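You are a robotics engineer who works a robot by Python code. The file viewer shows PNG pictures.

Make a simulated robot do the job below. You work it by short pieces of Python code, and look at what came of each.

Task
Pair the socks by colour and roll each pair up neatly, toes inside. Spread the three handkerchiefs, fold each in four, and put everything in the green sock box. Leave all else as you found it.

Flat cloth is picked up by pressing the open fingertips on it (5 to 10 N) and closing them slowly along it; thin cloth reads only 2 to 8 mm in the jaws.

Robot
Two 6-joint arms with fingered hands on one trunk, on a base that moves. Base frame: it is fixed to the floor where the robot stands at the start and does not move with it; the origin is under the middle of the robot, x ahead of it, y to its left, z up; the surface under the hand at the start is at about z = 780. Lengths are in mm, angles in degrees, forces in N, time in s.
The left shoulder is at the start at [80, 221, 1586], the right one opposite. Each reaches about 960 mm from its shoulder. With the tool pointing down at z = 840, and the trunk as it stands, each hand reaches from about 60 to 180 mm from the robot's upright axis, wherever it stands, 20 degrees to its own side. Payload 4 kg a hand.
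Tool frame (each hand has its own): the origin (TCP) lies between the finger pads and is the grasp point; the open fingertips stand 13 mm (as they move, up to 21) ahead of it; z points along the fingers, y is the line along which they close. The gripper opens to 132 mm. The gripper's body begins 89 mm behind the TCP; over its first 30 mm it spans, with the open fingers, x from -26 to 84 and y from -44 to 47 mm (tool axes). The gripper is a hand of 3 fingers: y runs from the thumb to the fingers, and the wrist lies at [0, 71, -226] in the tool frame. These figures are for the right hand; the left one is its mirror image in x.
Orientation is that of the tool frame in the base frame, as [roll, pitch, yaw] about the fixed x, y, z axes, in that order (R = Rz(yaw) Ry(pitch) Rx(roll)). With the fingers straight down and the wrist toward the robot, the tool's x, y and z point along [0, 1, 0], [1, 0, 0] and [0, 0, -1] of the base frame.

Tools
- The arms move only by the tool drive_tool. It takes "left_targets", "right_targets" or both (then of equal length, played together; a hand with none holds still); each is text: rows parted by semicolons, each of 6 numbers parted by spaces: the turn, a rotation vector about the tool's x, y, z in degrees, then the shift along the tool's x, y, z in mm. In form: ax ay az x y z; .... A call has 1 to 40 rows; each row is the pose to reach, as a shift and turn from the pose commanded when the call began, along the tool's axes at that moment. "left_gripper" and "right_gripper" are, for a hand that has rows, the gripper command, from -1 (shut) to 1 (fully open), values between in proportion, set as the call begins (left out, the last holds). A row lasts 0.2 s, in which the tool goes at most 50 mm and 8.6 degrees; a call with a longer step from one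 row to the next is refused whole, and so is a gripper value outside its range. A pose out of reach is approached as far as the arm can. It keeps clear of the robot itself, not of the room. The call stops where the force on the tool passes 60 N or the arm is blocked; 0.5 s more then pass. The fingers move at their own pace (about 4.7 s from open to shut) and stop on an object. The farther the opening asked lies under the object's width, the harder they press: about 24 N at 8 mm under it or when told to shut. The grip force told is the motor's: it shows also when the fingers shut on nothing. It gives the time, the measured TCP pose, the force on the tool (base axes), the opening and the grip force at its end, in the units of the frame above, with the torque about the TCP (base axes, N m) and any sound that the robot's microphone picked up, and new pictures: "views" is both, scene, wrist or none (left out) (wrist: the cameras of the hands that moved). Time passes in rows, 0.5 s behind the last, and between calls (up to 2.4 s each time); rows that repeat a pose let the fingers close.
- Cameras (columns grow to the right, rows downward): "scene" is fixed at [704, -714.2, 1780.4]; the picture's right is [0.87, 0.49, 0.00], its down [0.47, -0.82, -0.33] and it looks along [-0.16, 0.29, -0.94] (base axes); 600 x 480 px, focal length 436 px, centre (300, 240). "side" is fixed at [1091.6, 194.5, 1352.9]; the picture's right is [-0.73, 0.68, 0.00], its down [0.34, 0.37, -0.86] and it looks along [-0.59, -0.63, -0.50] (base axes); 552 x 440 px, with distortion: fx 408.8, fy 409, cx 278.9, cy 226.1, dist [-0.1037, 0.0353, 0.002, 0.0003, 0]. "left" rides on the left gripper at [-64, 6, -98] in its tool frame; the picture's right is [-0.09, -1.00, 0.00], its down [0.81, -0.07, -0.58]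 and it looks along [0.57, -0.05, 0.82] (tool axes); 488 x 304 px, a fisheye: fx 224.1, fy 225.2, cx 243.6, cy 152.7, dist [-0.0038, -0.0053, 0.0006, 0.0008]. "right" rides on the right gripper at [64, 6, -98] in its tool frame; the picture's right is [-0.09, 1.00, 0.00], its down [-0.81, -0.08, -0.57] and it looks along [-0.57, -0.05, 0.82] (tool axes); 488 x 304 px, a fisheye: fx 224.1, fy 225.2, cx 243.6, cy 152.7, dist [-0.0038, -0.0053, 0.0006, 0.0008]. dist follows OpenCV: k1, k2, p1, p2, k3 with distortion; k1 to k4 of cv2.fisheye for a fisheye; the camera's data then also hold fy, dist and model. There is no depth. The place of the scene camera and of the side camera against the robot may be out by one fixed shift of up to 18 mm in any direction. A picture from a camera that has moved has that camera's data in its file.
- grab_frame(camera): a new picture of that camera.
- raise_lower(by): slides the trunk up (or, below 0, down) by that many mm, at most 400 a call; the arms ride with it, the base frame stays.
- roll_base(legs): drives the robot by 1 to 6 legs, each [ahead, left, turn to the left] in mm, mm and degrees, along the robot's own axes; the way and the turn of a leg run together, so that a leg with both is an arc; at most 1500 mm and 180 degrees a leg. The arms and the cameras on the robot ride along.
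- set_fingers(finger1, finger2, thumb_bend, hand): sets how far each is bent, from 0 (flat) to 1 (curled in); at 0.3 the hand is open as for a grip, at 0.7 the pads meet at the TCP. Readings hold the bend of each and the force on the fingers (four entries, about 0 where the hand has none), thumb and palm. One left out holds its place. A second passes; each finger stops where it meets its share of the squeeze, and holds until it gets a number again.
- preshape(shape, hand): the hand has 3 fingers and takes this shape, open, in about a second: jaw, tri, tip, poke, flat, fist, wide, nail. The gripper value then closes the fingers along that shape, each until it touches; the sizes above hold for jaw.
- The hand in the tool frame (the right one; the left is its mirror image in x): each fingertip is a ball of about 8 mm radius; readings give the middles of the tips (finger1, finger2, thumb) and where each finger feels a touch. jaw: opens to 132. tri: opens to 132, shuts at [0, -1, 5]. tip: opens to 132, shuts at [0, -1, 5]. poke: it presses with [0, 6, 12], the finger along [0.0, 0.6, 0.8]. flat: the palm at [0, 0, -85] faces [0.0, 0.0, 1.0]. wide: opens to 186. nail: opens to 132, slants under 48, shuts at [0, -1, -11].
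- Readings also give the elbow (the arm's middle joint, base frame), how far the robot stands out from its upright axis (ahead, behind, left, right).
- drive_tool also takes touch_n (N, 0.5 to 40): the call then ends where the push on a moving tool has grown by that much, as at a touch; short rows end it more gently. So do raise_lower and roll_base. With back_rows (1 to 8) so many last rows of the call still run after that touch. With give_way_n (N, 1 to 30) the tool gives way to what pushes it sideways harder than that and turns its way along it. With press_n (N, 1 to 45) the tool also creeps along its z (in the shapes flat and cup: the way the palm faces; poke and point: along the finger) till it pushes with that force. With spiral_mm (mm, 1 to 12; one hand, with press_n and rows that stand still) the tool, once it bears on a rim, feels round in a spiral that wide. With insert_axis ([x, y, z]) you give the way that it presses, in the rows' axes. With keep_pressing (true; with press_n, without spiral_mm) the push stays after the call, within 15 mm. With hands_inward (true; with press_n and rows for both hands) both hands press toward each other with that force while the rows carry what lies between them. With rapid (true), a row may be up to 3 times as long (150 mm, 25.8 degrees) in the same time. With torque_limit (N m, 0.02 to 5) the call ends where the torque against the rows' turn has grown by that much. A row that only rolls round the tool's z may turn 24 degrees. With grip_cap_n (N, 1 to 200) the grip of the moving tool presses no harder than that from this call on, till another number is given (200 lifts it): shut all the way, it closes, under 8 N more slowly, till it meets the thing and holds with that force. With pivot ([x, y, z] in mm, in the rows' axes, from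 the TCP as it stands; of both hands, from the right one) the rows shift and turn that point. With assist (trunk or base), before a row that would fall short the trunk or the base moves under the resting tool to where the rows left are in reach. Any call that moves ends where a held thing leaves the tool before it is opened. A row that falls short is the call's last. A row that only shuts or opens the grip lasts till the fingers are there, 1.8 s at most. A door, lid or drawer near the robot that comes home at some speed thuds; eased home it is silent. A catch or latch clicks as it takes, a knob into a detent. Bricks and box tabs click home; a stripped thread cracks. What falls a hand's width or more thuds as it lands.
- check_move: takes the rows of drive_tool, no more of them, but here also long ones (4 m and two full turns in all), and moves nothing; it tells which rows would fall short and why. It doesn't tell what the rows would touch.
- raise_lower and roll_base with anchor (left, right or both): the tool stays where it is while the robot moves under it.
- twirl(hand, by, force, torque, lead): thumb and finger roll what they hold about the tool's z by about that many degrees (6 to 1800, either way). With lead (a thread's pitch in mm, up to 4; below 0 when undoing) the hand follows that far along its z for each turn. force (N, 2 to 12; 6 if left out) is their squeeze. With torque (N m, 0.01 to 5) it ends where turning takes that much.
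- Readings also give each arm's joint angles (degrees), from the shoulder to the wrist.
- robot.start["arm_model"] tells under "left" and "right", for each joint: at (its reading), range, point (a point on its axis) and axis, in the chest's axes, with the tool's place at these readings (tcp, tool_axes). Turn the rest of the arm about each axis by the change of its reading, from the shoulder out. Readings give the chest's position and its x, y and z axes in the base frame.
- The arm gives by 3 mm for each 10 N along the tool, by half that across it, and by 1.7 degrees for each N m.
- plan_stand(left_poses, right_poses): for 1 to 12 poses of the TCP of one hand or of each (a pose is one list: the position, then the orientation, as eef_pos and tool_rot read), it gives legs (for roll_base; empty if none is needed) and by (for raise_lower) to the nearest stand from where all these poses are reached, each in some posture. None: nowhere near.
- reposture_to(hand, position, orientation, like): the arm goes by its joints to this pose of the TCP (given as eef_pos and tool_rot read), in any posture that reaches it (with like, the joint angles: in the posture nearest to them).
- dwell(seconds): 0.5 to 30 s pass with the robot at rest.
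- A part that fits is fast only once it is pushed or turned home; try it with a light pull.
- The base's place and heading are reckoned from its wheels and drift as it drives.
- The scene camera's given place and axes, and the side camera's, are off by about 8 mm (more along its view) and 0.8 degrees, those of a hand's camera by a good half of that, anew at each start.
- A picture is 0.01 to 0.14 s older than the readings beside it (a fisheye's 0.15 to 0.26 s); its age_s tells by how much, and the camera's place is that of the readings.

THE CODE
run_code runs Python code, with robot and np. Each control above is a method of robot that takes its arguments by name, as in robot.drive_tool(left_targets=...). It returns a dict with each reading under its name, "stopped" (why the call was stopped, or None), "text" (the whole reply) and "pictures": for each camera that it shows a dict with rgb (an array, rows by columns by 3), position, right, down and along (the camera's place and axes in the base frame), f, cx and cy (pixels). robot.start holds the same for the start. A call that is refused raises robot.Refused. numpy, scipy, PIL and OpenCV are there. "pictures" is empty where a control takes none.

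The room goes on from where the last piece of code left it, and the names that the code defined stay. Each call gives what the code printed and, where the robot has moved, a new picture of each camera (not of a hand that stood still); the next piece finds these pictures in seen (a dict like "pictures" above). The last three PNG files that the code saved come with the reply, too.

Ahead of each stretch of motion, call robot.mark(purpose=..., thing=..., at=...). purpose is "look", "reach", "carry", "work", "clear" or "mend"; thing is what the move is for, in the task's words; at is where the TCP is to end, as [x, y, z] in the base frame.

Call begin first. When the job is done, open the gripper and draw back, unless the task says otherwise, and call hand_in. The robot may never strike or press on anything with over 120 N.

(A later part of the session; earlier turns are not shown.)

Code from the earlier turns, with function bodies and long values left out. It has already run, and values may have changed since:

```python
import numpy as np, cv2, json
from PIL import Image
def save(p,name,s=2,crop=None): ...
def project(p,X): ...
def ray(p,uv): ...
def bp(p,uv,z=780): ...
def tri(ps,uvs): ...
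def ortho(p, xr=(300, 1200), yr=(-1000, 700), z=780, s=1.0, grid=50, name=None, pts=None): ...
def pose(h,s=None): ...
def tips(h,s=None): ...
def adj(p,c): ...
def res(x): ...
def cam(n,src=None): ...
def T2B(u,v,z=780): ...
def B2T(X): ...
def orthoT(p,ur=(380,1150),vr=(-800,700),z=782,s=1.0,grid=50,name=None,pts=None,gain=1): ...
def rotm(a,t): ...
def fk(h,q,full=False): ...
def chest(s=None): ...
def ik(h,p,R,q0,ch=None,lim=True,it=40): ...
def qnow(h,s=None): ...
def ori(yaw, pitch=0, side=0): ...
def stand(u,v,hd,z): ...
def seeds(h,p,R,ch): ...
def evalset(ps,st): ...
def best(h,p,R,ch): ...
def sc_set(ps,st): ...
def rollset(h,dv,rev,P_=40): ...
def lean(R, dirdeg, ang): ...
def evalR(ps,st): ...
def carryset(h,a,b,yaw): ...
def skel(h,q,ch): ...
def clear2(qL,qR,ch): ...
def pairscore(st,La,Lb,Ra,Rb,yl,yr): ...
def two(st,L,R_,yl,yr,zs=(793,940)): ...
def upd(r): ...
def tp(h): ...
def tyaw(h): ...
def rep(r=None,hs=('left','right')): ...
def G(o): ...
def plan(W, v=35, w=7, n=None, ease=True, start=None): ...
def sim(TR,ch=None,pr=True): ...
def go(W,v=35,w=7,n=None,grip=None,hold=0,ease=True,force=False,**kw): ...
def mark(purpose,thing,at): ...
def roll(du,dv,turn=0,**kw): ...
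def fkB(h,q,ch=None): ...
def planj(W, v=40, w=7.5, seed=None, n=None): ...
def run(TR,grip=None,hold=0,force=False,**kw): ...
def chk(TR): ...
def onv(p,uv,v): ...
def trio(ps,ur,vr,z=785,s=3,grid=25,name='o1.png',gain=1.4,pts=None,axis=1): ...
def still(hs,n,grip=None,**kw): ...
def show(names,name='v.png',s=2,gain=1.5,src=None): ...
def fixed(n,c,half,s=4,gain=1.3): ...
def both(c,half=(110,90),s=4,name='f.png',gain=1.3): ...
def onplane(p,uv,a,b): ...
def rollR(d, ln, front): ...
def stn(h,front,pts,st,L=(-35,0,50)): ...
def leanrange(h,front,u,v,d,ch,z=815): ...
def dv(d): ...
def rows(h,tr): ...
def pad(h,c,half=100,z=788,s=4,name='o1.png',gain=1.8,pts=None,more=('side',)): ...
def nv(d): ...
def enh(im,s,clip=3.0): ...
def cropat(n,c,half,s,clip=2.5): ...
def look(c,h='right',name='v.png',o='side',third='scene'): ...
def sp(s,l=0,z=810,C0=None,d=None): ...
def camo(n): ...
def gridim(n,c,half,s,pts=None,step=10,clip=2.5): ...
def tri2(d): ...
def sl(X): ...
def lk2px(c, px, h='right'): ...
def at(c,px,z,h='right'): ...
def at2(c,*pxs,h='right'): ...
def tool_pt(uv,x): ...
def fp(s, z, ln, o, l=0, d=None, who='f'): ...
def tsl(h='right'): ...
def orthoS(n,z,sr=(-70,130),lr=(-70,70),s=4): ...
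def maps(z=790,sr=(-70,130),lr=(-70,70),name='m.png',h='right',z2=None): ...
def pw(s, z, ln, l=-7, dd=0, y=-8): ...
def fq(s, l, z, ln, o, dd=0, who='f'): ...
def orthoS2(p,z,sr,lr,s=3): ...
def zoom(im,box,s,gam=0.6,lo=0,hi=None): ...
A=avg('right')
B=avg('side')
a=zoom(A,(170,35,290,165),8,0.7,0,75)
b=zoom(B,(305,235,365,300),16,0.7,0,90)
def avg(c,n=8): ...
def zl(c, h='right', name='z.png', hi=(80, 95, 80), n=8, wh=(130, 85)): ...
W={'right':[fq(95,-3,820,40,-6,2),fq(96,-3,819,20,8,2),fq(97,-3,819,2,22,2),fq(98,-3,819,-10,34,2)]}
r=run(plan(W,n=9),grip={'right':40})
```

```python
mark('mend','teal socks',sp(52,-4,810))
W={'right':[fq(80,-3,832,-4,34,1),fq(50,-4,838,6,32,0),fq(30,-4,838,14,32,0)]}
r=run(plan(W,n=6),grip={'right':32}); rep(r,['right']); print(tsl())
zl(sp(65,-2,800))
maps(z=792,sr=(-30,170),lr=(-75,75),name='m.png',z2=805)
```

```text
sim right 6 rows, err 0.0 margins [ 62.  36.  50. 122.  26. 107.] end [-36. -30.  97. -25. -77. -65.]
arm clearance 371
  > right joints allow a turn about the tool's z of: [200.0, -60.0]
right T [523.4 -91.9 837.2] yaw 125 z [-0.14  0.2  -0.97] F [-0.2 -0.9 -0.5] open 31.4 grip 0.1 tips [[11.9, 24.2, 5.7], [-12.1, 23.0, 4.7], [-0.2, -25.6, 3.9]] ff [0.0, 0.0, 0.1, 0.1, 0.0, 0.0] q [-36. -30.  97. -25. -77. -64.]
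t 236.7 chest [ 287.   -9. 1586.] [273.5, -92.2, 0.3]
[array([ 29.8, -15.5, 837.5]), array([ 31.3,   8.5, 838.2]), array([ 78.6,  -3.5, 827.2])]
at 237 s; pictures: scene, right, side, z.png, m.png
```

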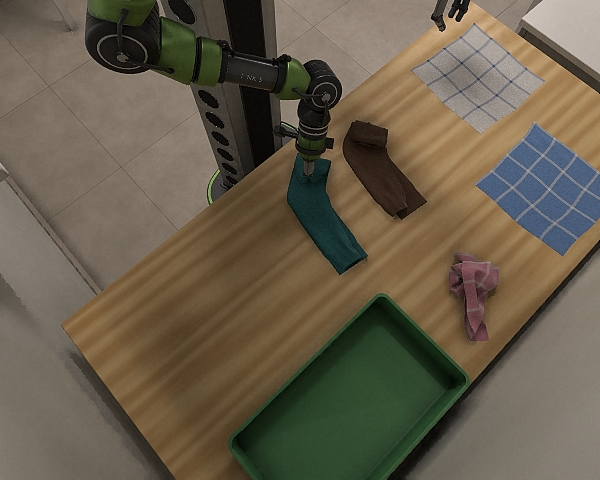

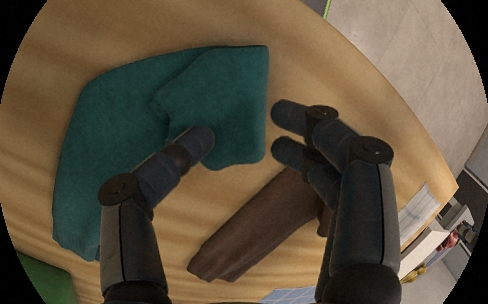

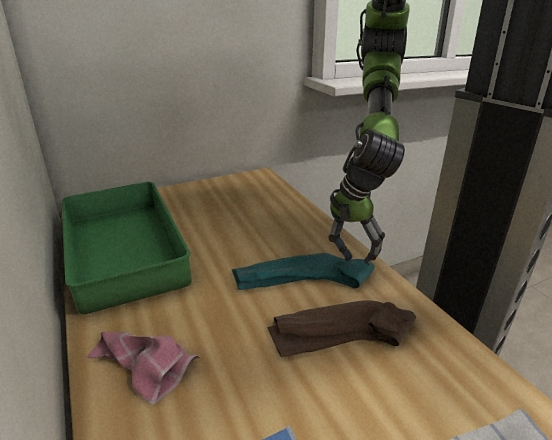

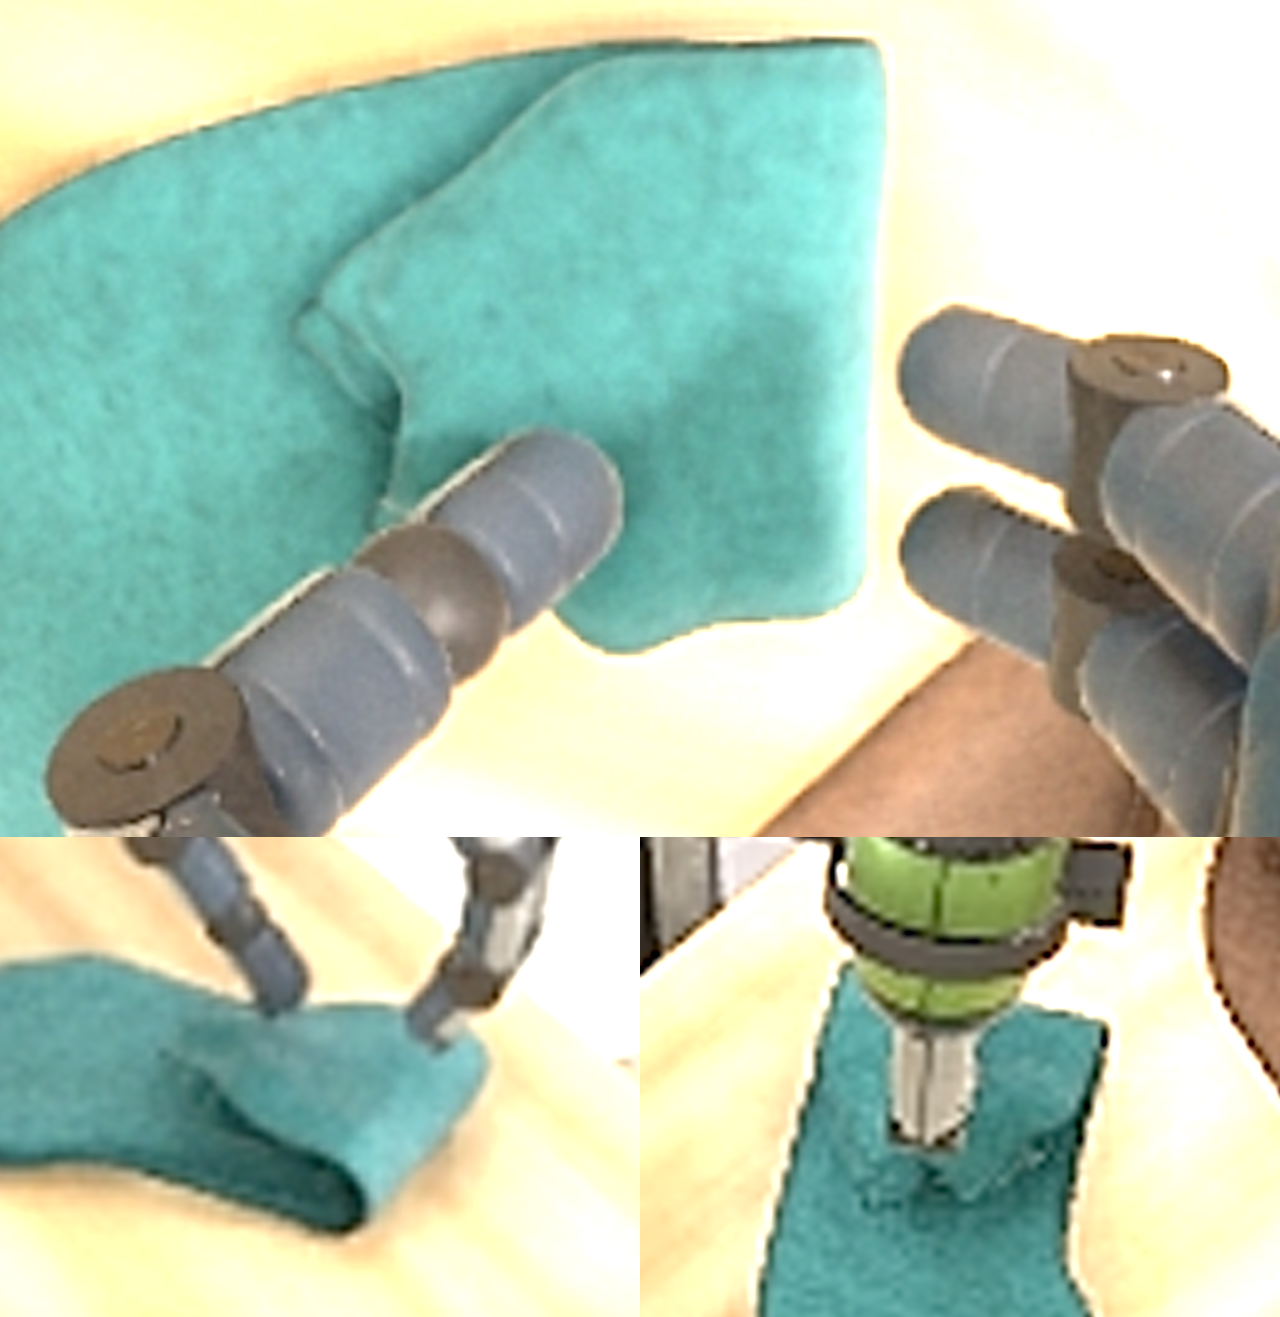

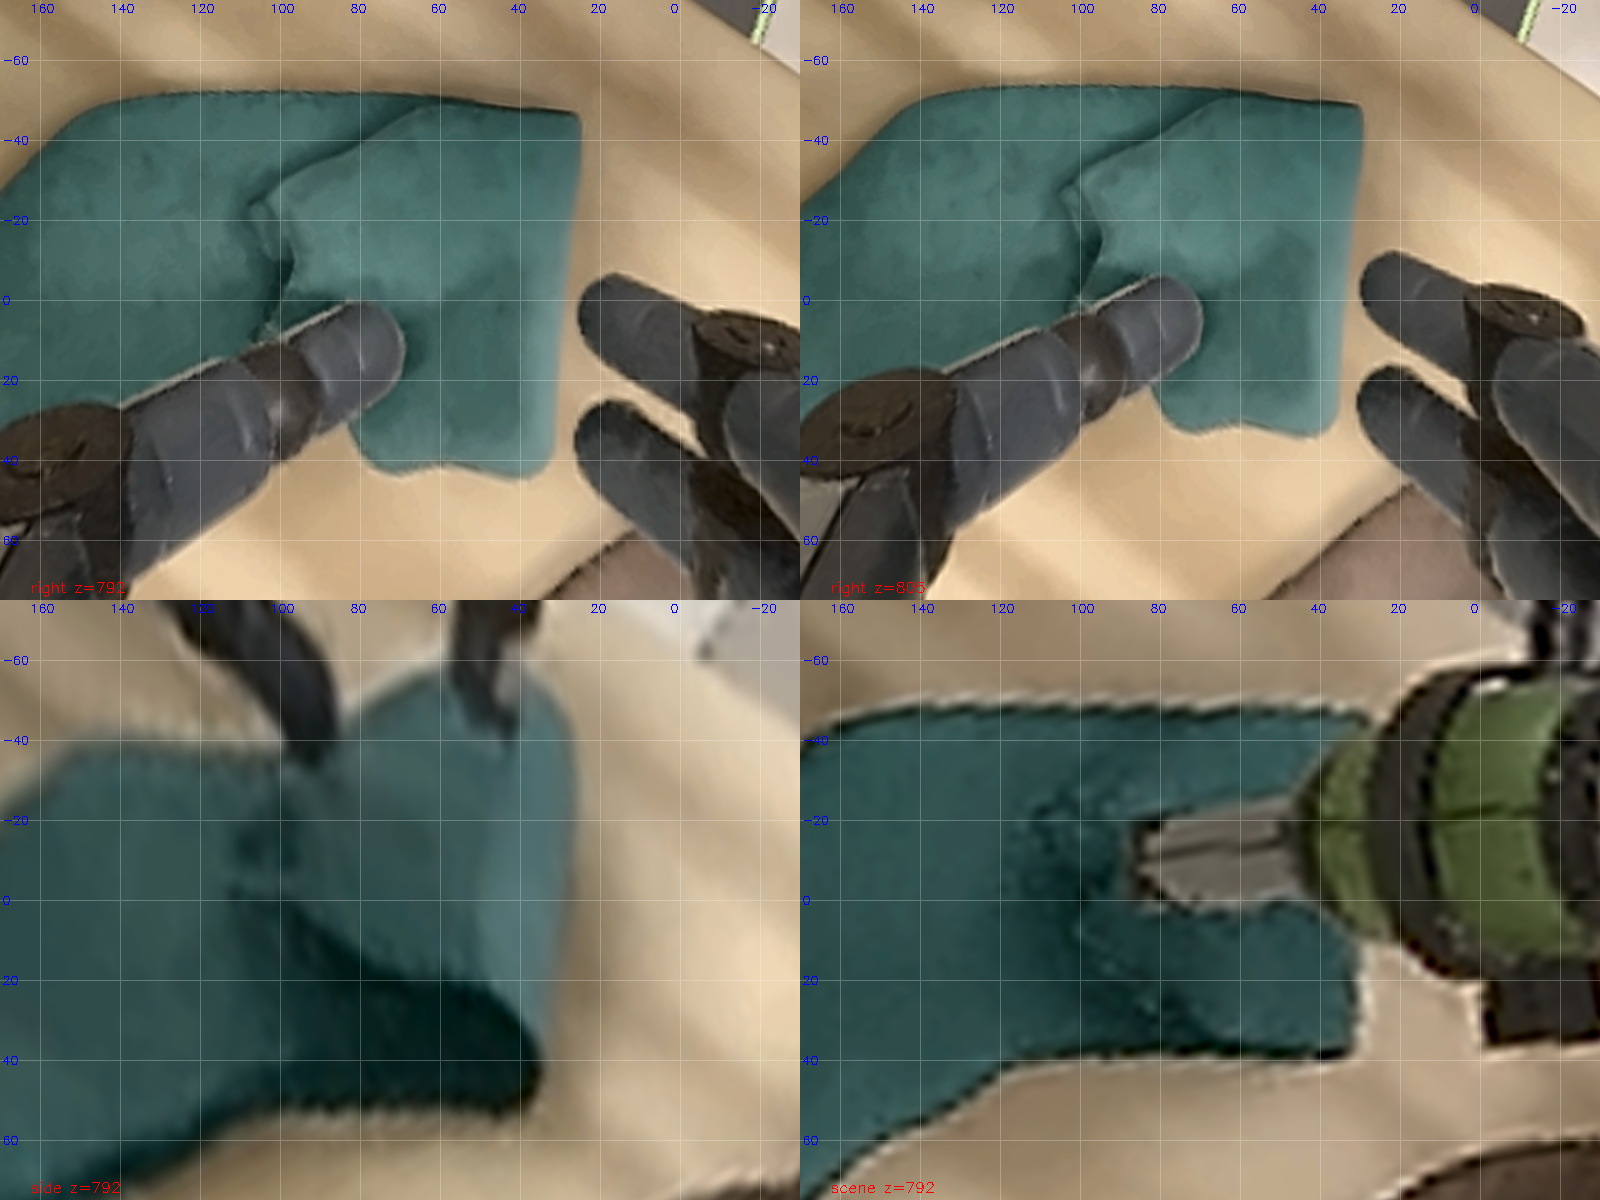

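```python
W={'right':[fq(73,-7,812,12,32,-2,'t'),fq(72,-7,796.5,11,32,-2,'t')]}
r=run(plan(W,n=4)); rep(r,['right']); print(tsl())
zl(sp(55,-6,800),name='z0.png')
W={'right':[fq(63,-7,797,22,0,-2,'t')]}
r=run(plan(W,n=6,ease=False),grip={'right':0},hold=2); rep(r,['right']); print(tsl())
zl(sp(55,-6,800))
```

```text
sim right 4 rows, err 0.2 margins [ 65.  37.  51. 137.  37. 110.] end [-42. -26.  88. -27. -77. -55.]
arm clearance 381
  > right joints allow a turn about the tool's z of: [260.0, -70.0]
right T [517.4 -89.1 805.3] yaw 123 z [-0.1   0.16 -0.98] F [ 0.3 -0.5  3.6] open 31.7 grip 0.0 tips [[11.9, 24.2, 5.7], [-12.1, 23.0, 4.7], [0.4, -23.6, 3.5]] ff [0.0, 0.0, 0.1, 0.1, 0.1, 0.1] q [-43. -26.  89. -26. -78. -54.]
t 238.1 chest [ 287.   -9. 1586.] [273.5, -92.2, 0.3]
[array([ 23.7, -17.9, 804.3]), array([ 25.9,   6. , 805. ]), array([ 71.5,  -8.1, 797.4])]
sim right 6 rows, err 0.0 margins [ 68.  38.  58. 138.  40.  96.] end [-22. -28.  89. -20. -64. -76.]
arm clearance 389
  > right joints allow a turn about the tool's z of: [230.0, -40.0]
right T [522.3 -95.  803.8] yaw 123 z [-0.2   0.32 -0.93] F [-0.8  0.9  1.7] open 0.0 grip 23.7 tips [[12.0, 4.9, 6.0], [-12.3, 5.7, 5.0], [-0.3, -6.6, 4.3]] ff [0.0, 0.1, 0.1, 0.0, 0.1, 0.0] q [-22. -28.  90. -20. -64. -75.]
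t 240.3 chest [ 287.   -9. 1586.] [273.5, -92.2, 0.3]
[array([ 49.5, -18. , 800. ]), array([ 49.9,   6.2, 801.4]), array([ 61.1,  -6.1, 797.3])]
at 240 s; pictures: scene, right, side, z0.png, z.png
```

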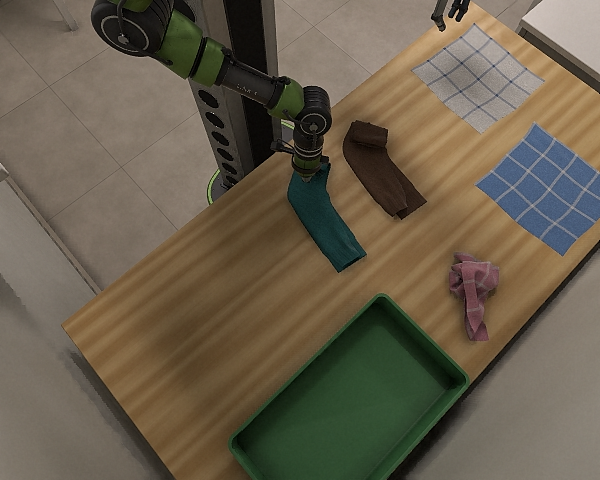

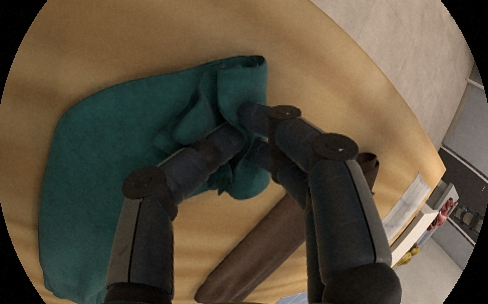

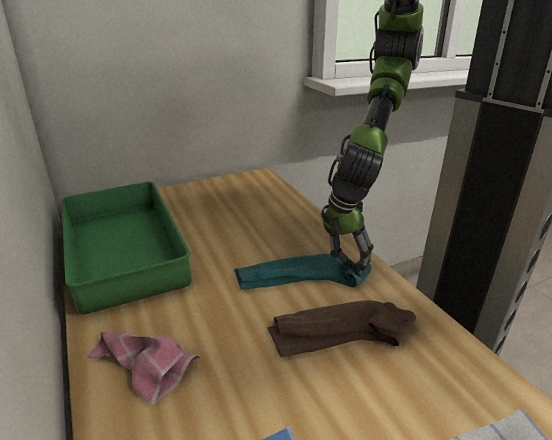

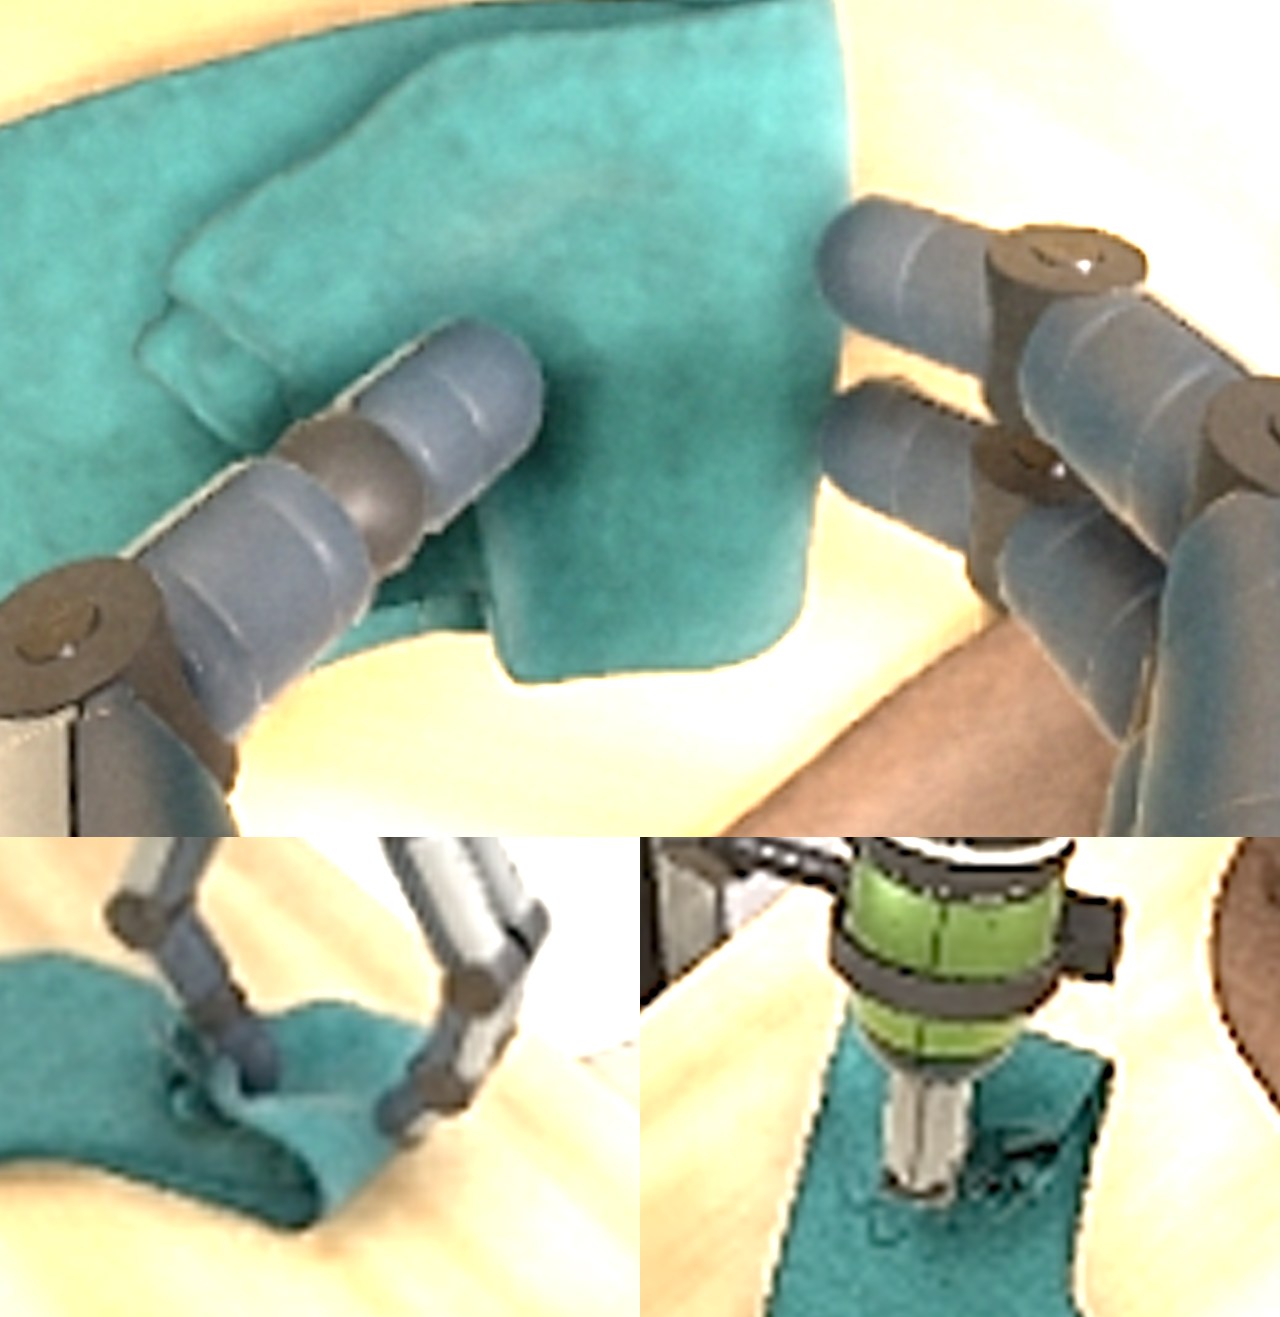

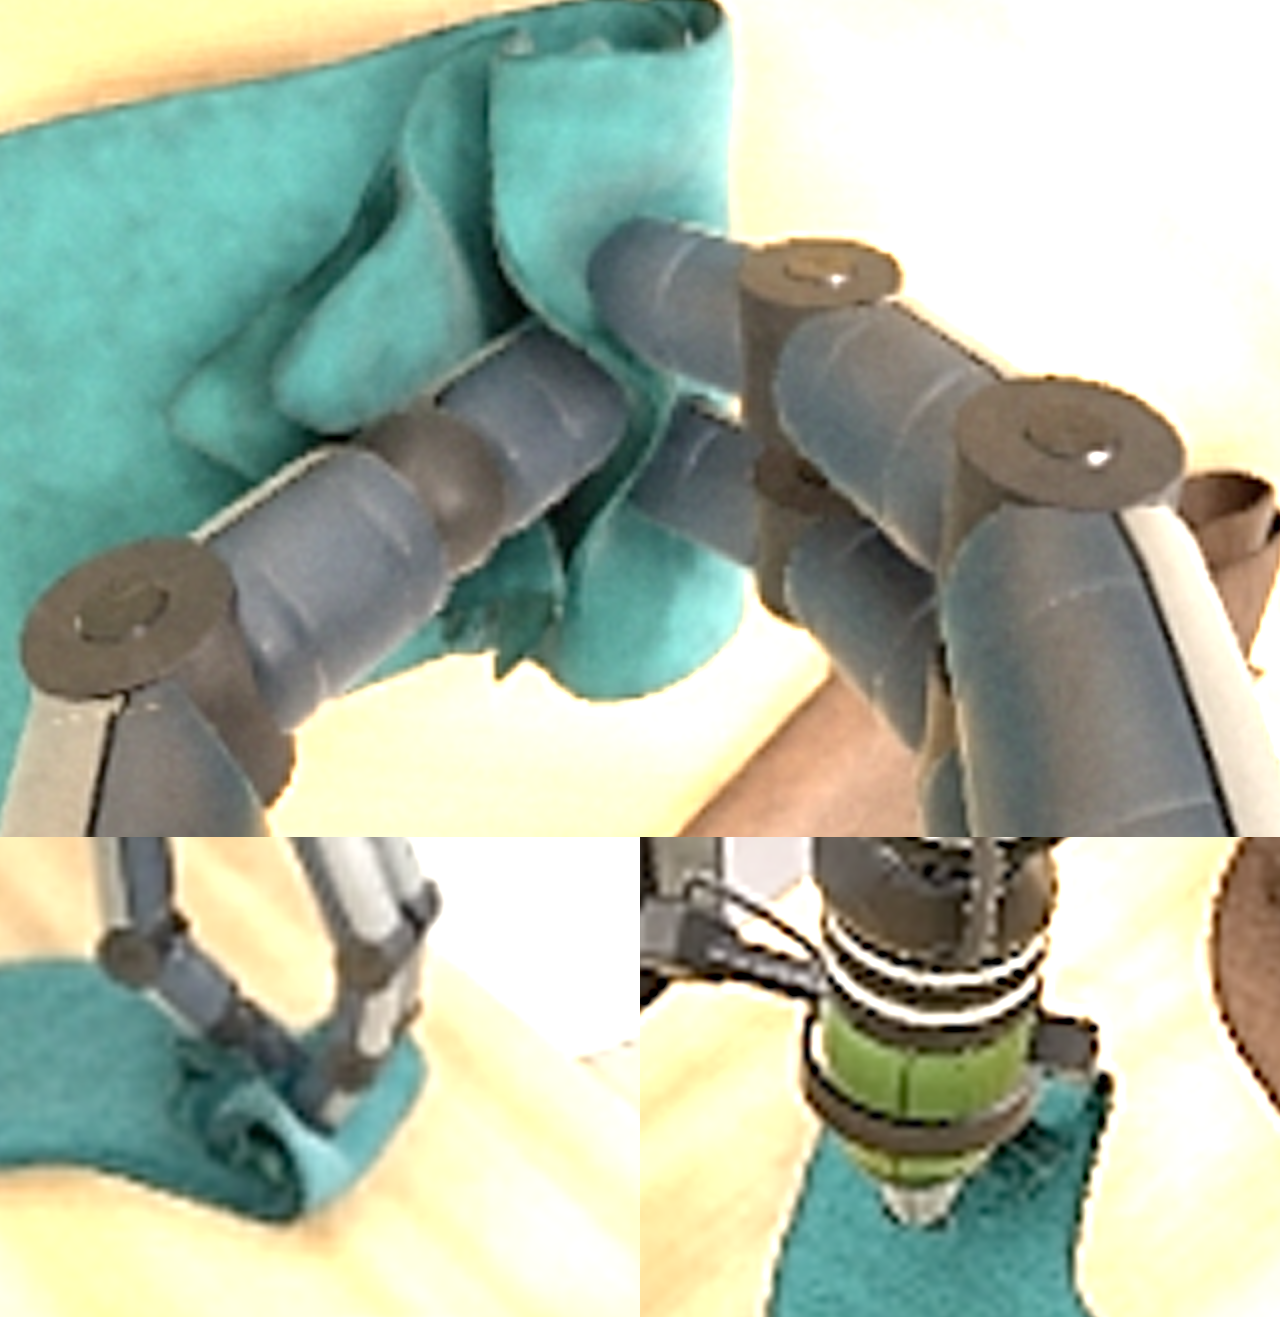

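```python
mark('work','teal socks',sp(85,-6,842))
print(sl(B2T(pose('right')[0]+pose('right')[1]@np.array([0,-1,4.5]))))
W={'right':[pw(57,815,32,-6,-1,-1),pw(66,835,52,-6,0,-1),pw(86,842,68,-6,0,-1)]}
r=run(plan(W,n=9)); rep(r,['right']); print(tsl())
zl(sp(75,-6,815))
maps(z=792,sr=(-30,170),lr=(-75,75),name='m.png',z2=810)
```

```text
[ 55.9  -6.2 799.3]
sim right 9 rows, err 0.1 margins [ 72.  37.  56. 147.  34.  22.] end [  35.  -11.   68.   16.  -81. -150.]
arm clearance 368
  > right joints allow a turn about the tool's z of: [80.0, -20.0]
right T [ 541.9 -122.3  844.3] yaw 124 z [-0.53  0.76 -0.37] F [ 0.5 -0.9 -2.5] open 0.0 grip 23.8 tips [[12.0, 4.9, 6.0], [-12.3, 5.7, 5.0], [-0.6, -5.4, 3.8]] ff [0.0, 0.0, 0.0, 0.1, 0.0, 0.1] q [  35.  -11.   68.   16.  -81. -150.]
t 242.6 chest [ 288.   -9. 1586.] [273.5, -92.2, 0.3]
[array([ 82.8, -17.9, 846.7]), array([ 83.6,   6.4, 847.7]), array([ 88.7,  -5.3, 837.9])]
at 243 s; pictures: scene, right, side, z.png, m.png
```

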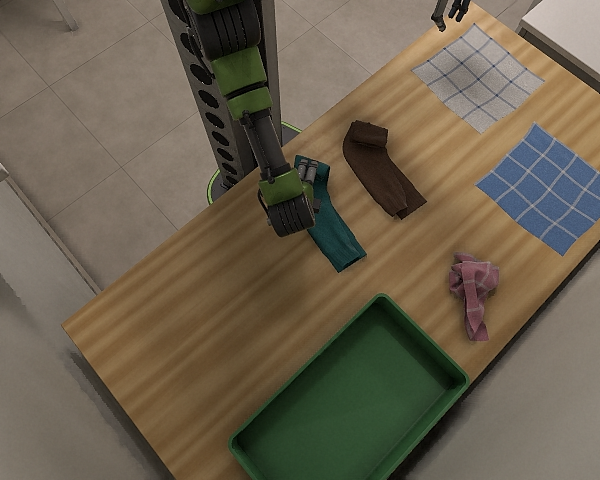

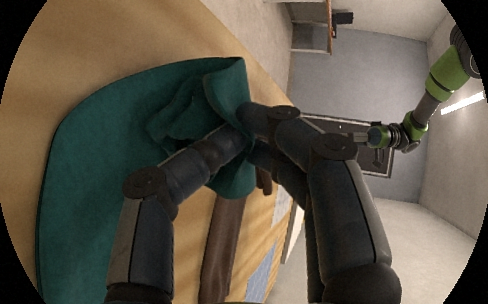

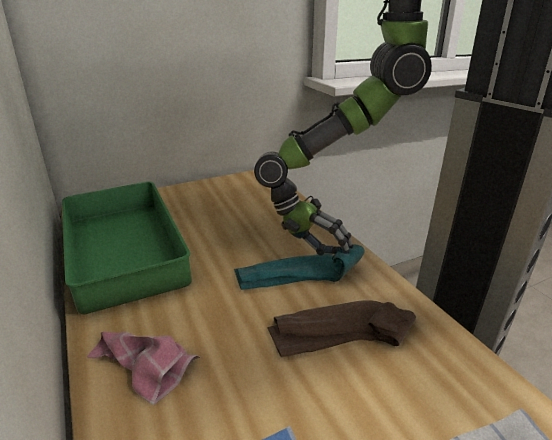

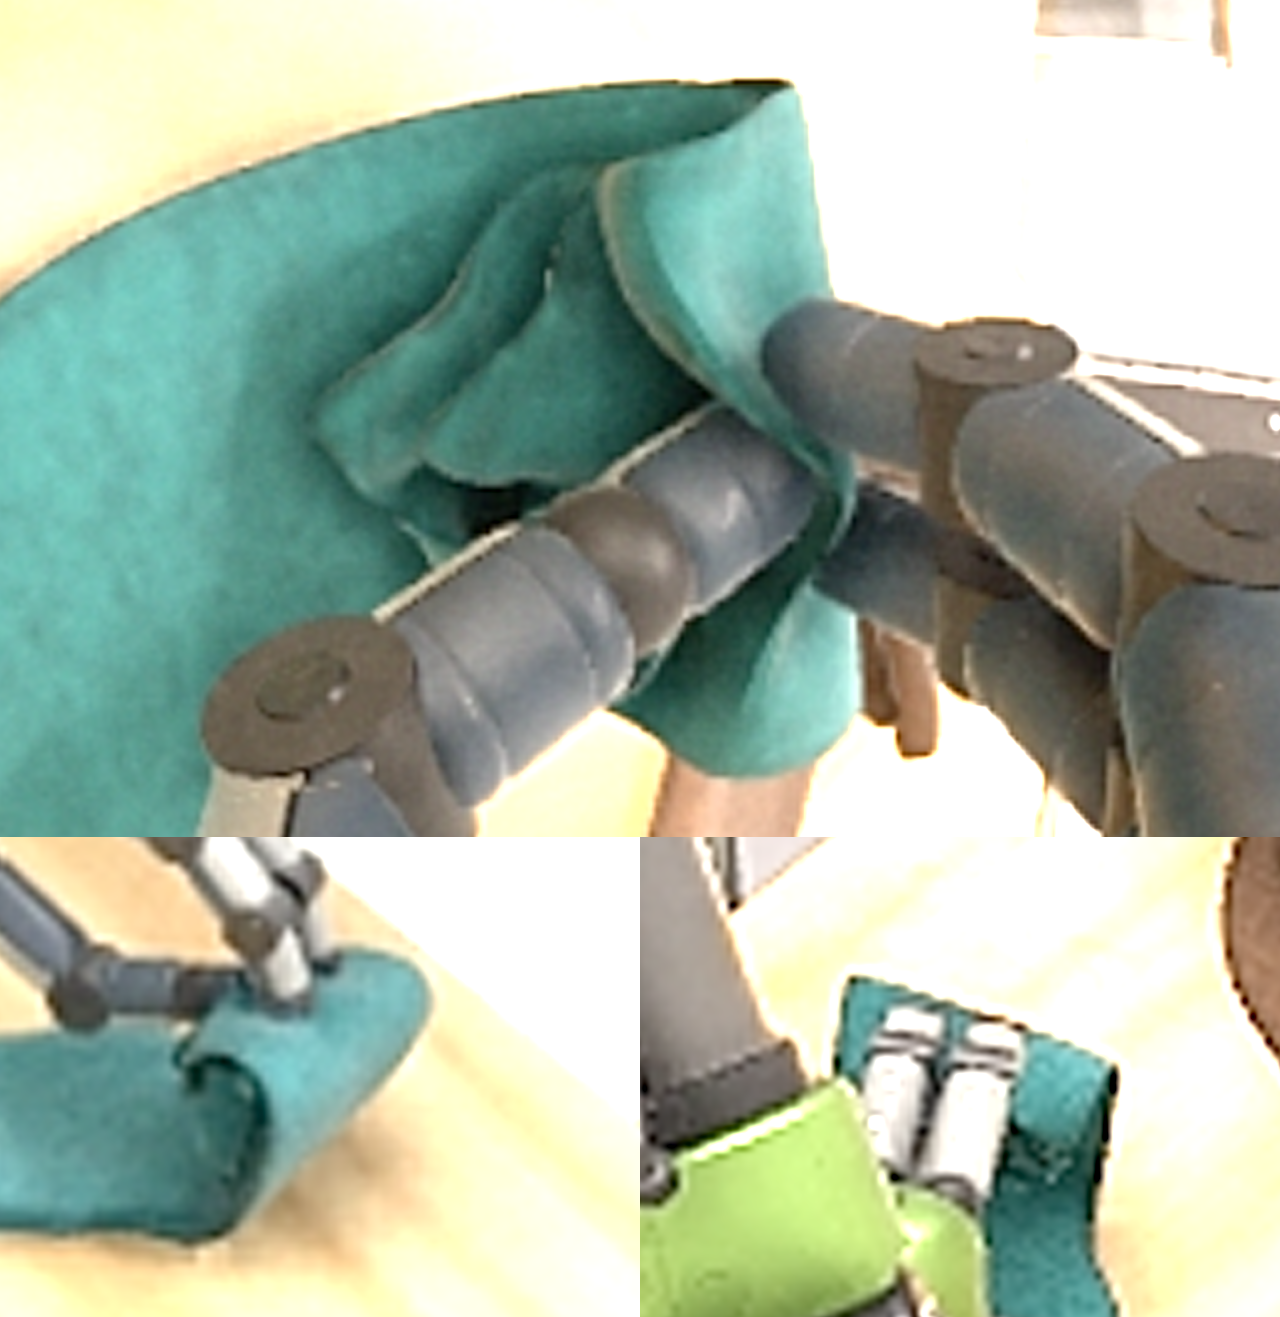

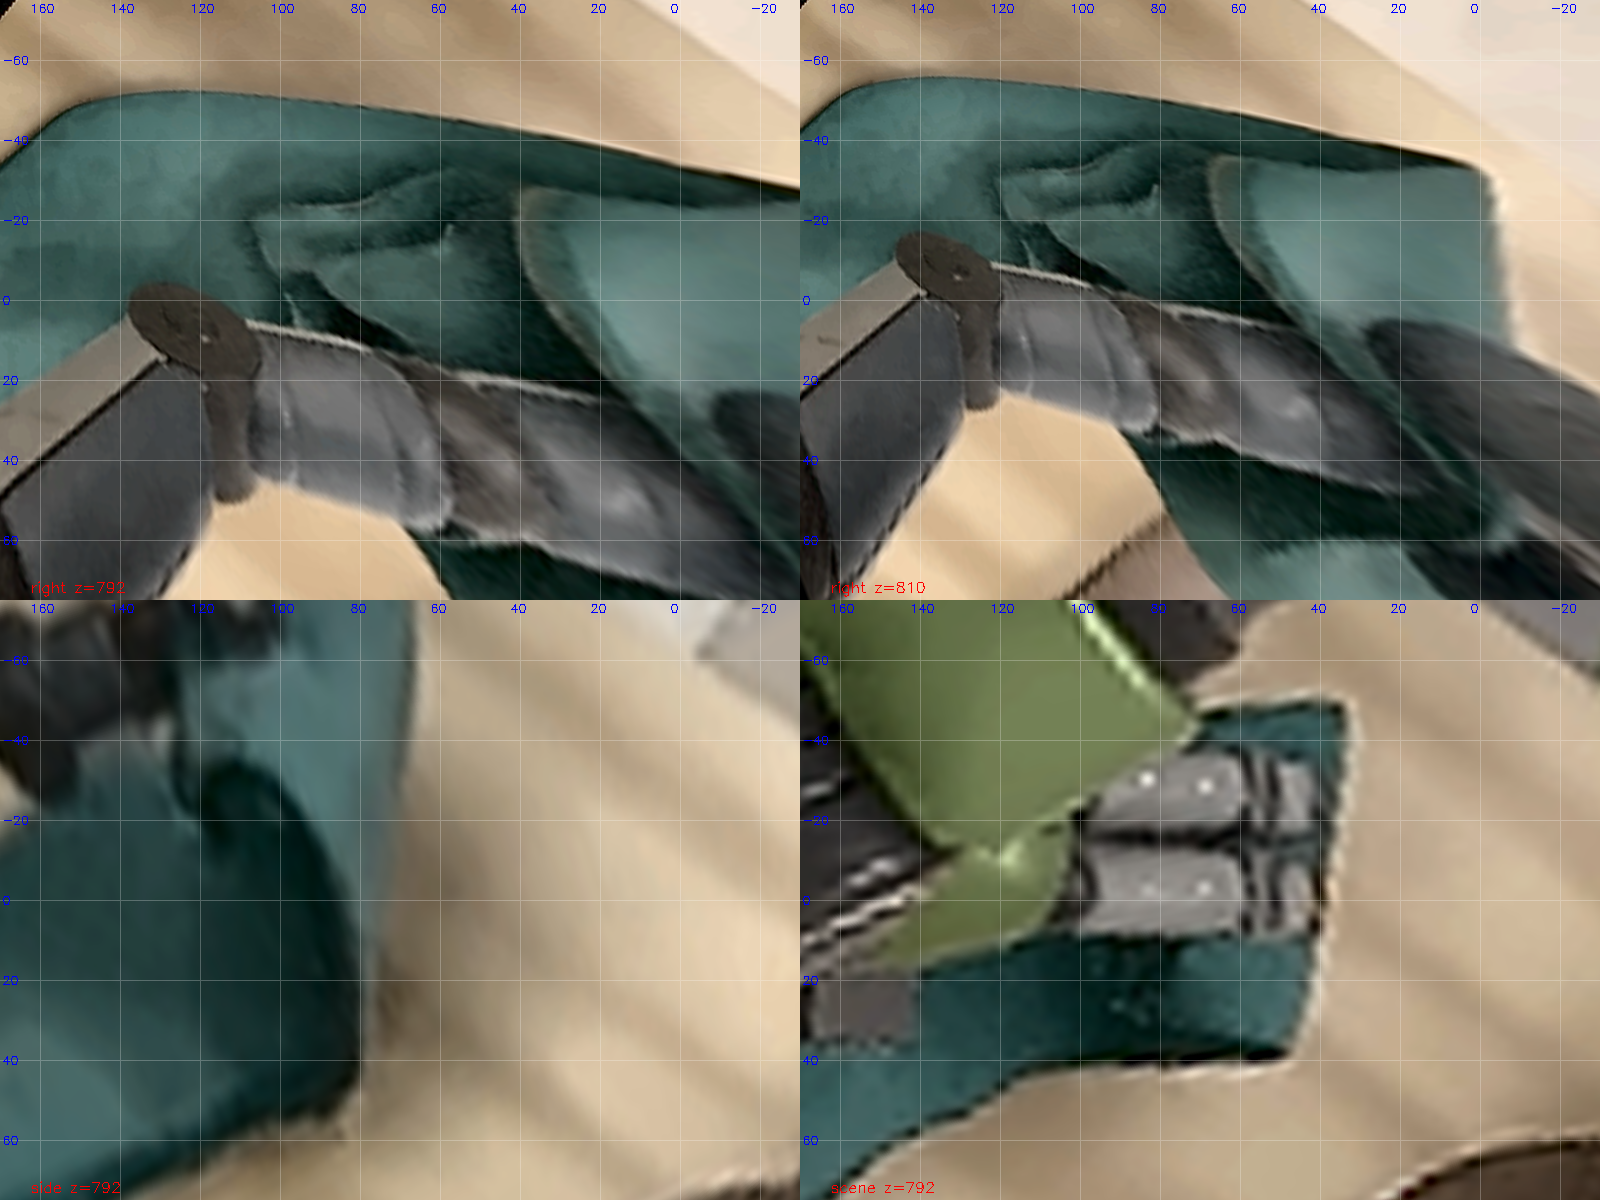

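```python
import time,shutil
print(shutil.which('gcc'),shutil.which('cc'))
try:
    import numba; print('numba')
except Exception as e: print('no numba')
class Sim2:
    def __init__(s,paths,ell=16,t=4.5,mu=0.4,mut=0.45,muf=1.0,ds=8.0):
        s.ds=ds; s.t=t; s.mu=mu; s.mut=mut; s.muf=muf; s.g=9810.
        s.X=np.vstack(paths).astype(float); s.n=[len(p) for p in paths]; s.N=len(s.X); s.V=np.zeros_like(s.X)
        o=np.r_[0,np.cumsum(s.n)]; s.o=o
        s.e=np.concatenate([np.arange(o[i],o[i+1]-1) for i in range(len(paths))])
        s.b=np.concatenate([np.arange(o[i]+1,o[i+1]-1) for i in range(len(paths))])
        s.sid=np.concatenate([[i]*k for i,k in enumerate(s.n)])
        m=np.arange(s.N)-o[s.sid]; s.w=np.clip(0.45+0.55*m*ds/42,0,1)   # toe taper
        s.kb=s.g/ds*ell**3/ds*s.w[s.b]; s.ks=1.5e6; s.kc=6e5; s.dt=3.5e-4
        s.fs={}; s.ft=np.zeros(s.N); s.ff=np.zeros((8,s.N)); s.FS=np.zeros((s.N,len(s.e))); s.caps=None; s.k=0; s.pin=None
    def nb(s):
        A=s.X[s.e]; Bv=s.X[s.e+1]; M=(A+Bv)/2
        d=np.linalg.norm(s.X[:,None]-M[None],axis=2)
        ok=(d<s.ds/2+s.t+3.5)&~((s.sid[:,None]==s.sid[s.e][None])&(np.abs(np.arange(s.N)[:,None]-s.e[None]-0.5)<1.6))
        s.FS[~ok]=0; s.I,s.J=np.nonzero(ok)
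    def step(s,caps=None,cv=None):
        X,V,dt=s.X,s.V,s.dt; N=s.N
        if s.k%12==0: s.nb()
        s.k+=1
        F=np.zeros((N,2)); F[:,1]-=s.g*s.w
        d=X[s.e+1]-X[s.e]; L=np.hypot(d[:,0],d[:,1]); u=d/L[:,None]
        f=(s.ks*0.5*(L-s.ds)+150*((V[s.e+1]-V[s.e])*u).sum(1))[:,None]*u; F[s.e]+=f; F[s.e+1]-=f
        d0=X[s.b]-X[s.b-1]; d1=X[s.b+1]-X[s.b]
        th=np.arctan2(d0[:,0]*d1[:,1]-d0[:,1]*d1[:,0],(d0*d1).sum(1))
        n0=np.c_[-d0[:,1],d0[:,0]]/s.ds**2; n1=np.c_[-d1[:,1],d1[:,0]]/s.ds**2
        thd=((V[s.b+1]-V[s.b])*n1).sum(1)-((V[s.b]-V[s.b-1])*n0).sum(1)
        Mo=(s.kb*(th+0.006*thd))[:,None]; F[s.b+1]-=Mo*n1; F[s.b]+=Mo*(n1+n0); F[s.b-1]-=Mo*n0
        # table
        p=np.maximum(s.t/2-X[:,1],0); fn=np.maximum(s.kc*p-200*V[:,1]*(p>0),0)*(p>0)
        s.ft=np.clip(s.ft-2e5*V[:,0]*dt,-s.mut*fn,s.mut*fn); F[:,1]+=fn; F[:,0]+=s.ft
        # self
        I,J=s.I,s.J; a=s.e[J]; uu=u[J]; r=X[I]-X[a]; al=np.clip((r*uu).sum(1)/L[J],0,1)[:,None]
        q=r-al*d[J]; D_=np.hypot(q[:,0],q[:,1])+1e-9; p=np.maximum(s.t-D_,0); n=q/D_[:,None]; tt=np.c_[-n[:,1],n[:,0]]
        vr=V[I]-(1-al)*V[a]-al*V[a+1]; fn=np.maximum(0.25*s.kc*p-40*(vr*n).sum(1),0)*(p>0)
        ft=np.clip(s.FS[I,J]-5e4*(vr*tt).sum(1)*dt,-s.mu*fn,s.mu*fn); s.FS[I,J]=ft
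        f=fn[:,None]*n+ft[:,None]*tt
        for c in (0,1):
            F[:,c]+=np.bincount(I,f[:,c],N)-np.bincount(a,f[:,c]*(1-al[:,0]),N)-np.bincount(a+1,f[:,c]*al[:,0],N)
        if caps is not None:
            for k,(cp,v) in enumerate(zip(caps,cv)):
                A,B_=cp[0],cp[1]; ab=B_-A; al=np.clip((X-A)@ab/(ab@ab),0,1)[:,None]; q=X-A-al*ab; D_=np.hypot(q[:,0],q[:,1])+1e-9
                p=np.maximum(8+s.t/2-D_,0); n=q/D_[:,None]; tt=np.c_[-n[:,1],n[:,0]]; vr=V-(1-al)*v[0]-al*v[1]
                fn=np.minimum(0.25*s.kc*p,3e5); s.ff[k]=np.clip(s.ff[k]-1e5*(vr*tt).sum(1)*dt,-s.muf*fn,s.muf*fn)
                F+=fn[:,None]*n+s.ff[k][:,None]*tt
        V+=dt*F/s.w[:,None]; V*=1-8*dt; X+=dt*V
    def go(s,T,caps=None):
        n=int(T/s.dt); c0=s.caps if s.caps is not None else caps
        if caps is not None: caps=np.array(caps,float); c0=np.array(c0,float); cv=(caps-c0)/T
        for i in range(n): s.step(None if caps is None else c0+cv*(i*s.dt),None if caps is None else cv)
        s.caps=caps
    def turns(s):
        out=[]
        for i in range(len(s.n)):
            P=s.X[s.o[i]:s.o[i+1]]; d=np.diff(P,axis=0); a=np.unwrap(np.arctan2(d[:,1],d[:,0])); q=P-P.mean(0); w=np.unwrap(np.arctan2(q[:,1],q[:,0]))
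            out.append((round((a[-1]-a[0])/2/np.pi,2),round((w[-1]-w[0])/2/np.pi,2)))
        return out
    def draw(s,x0=0,w=200,h=75,sc=2,txt=''):
        im=np.full((h*sc,w*sc,3),255,np.uint8); P=lambda p:(int((p[0]-x0)*sc),int((h-5-p[1])*sc))
        for x in range(-100,500,20): cv2.line(im,P((x,0)),P((x,70)),(225,225,225),1)
        for y in range(0,70,10): cv2.line(im,P((-200,y)),P((600,y)),(225,225,225) if y else (0,0,0),1)
        if s.caps is not None:
            for c in s.caps: cv2.line(im,P(c[0]),P(c[1]),(150,150,150),16*sc)
        for i,col in zip(range(len(s.n)),((0,130,130),(220,100,0))):
            cv2.polylines(im,[np.array([P(p) for p in s.X[s.o[i]:s.o[i+1]]])],False,col,int(2.2*sc),cv2.LINE_AA)
        cv2.putText(im,txt+' '+str([t[0] for t in s.turns()]).replace('np.float64',''),(3,12),0,0.4,(0,0,0),1); return im
def foldpaths(mc,t=4.5,ds=8,Lt=408,x0=-55):
    out=[]
    for k in (0,1):
        R=11-k*t; z0=t/2+k*t; xc=x0+mc; ms=np.arange(0,Lt+1,ds); P=[]
        for m in ms:
            if m>=mc: P.append((x0+m,z0))
            elif m>=mc-np.pi*R: a=(mc-m)/R; P.append((xc-R*np.sin(a),z0+R-R*np.cos(a)))
            else: P.append((xc+(mc-np.pi*R-m),z0+2*R))
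        out.append(np.array(P))
    return out
def sheet(ims,nc=4,name='sim.png'):
    while len(ims)%nc: ims=ims+[np.full_like(ims[0],255)]
    Image.fromarray(np.vstack([np.hstack([np.pad(i,((1,1),(1,1),(0,0))) for i in ims[j:j+nc]]) for j in range(0,len(ims),nc)])).save(name)
t0=time.time(); ims=[]
for ell in (12,15,18,21):
    s2=Sim2(foldpaths(102),ell=ell); s2.go(0.6); ims.append(s2.draw(-40,txt='ell %d'%ell))
print(time.time()-t0); sheet(ims)
```

```text
None None
no numba
1.5230391025543213
at 243 s; pictures: sim.png
```

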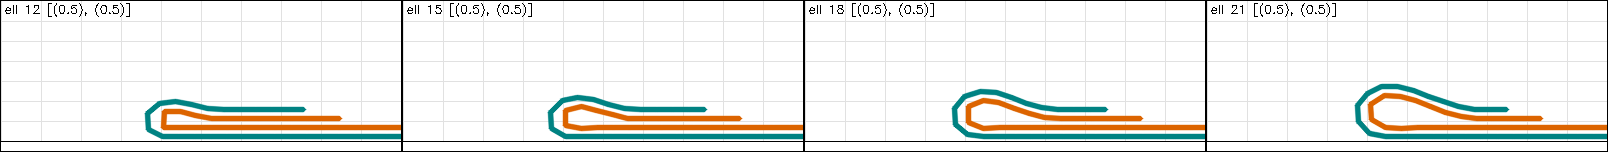

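```python
t0=time.time(); ims=[]
for mu in (0.3,0.6):
  for ell in (22,25,28,31):
    s2=Sim2(foldpaths(102),ell=ell,mu=mu,t=4); s2.go(1.0); ims.append(s2.draw(-40,txt='ell %d mu %.1f'%(ell,mu)))
print(time.time()-t0); sheet(ims)
```

```text
code102:30: RuntimeWarning: overflow encountered in multiply
  th=np.arctan2(d0[:,0]*d1[:,1]-d0[:,1]*d1[:,0],(d0*d1).sum(1))
code102:30: RuntimeWarning: invalid value encountered in subtract
  th=np.arctan2(d0[:,0]*d1[:,1]-d0[:,1]*d1[:,0],(d0*d1).sum(1))
numpy/_core/_methods.py:51: RuntimeWarning: invalid value encountered in reduce
  return umr_sum(a, axis, dtype, out, keepdims, initial, where)
code102:32: RuntimeWarning: overflow encountered in multiply
  thd=((V[s.b+1]-V[s.b])*n1).sum(1)-((V[s.b]-V[s.b-1])*n0).sum(1)
code102:33: RuntimeWarning: overflow encountered in multiply
  Mo=(s.kb*(th+0.006*thd))[:,None]; F[s.b+1]-=Mo*n1; F[s.b]+=Mo*(n1+n0); F[s.b-1]-=Mo*n0
code102:33: RuntimeWarning: invalid value encountered in add
  Mo=(s.kb*(th+0.006*thd))[:,None]; F[s.b+1]-=Mo*n1; F[s.b]+=Mo*(n1+n0); F[s.b-1]-=Mo*n0
code102:33: RuntimeWarning: invalid value encountered in subtract
  Mo=(s.kb*(th+0.006*thd))[:,None]; F[s.b+1]-=Mo*n1; F[s.b]+=Mo*(n1+n0); F[s.b-1]-=Mo*n0
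code102:27: RuntimeWarning: invalid value encountered in divide
  d=X[s.e+1]-X[s.e]; L=np.hypot(d[:,0],d[:,1]); u=d/L[:,None]
code102:35: RuntimeWarning: invalid value encountered in multiply
  p=np.maximum(s.t/2-X[:,1],0); fn=np.maximum(s.kc*p-200*V[:,1]*(p>0),0)*(p>0)
code102:39: RuntimeWarning: invalid value encountered in divide
  q=r-al*d[J]; D_=np.hypot(q[:,0],q[:,1])+1e-9; p=np.maximum(s.t-D_,0); n=q/D_[:,None]; tt=np.c_[-n[:,1],n[:,0]]
Traceback (most recent call last):
  File "code103", line 4, in <module>
    s2=Sim2(foldpaths(102),ell=ell,mu=mu,t=4); s2.go(1.0); ims.append(s2.draw(-40,txt='ell %d mu %.1f'%(ell,mu)))
                                                                      ~~~~~~~^^^^^^^^^^^^^^^^^^^^^^^^^^^^^^^^^^^
  File "code102", line 70, in draw
    cv2.polylines(im,[np.array([P(p) for p in s.X[s.o[i]:s.o[i+1]]])],False,col,int(2.2*sc),cv2.LINE_AA)
                                ~^^^
  File "code102", line 64, in <lambda>
    im=np.full((h*sc,w*sc,3),255,np.uint8); P=lambda p:(int((p[0]-x0)*sc),int((h-5-p[1])*sc))
                                                        ~~~^^^^^^^^^^^^^^
ValueError: cannot convert float NaN to integer
at 243 s; pictures: none, as the robot has not moved
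```

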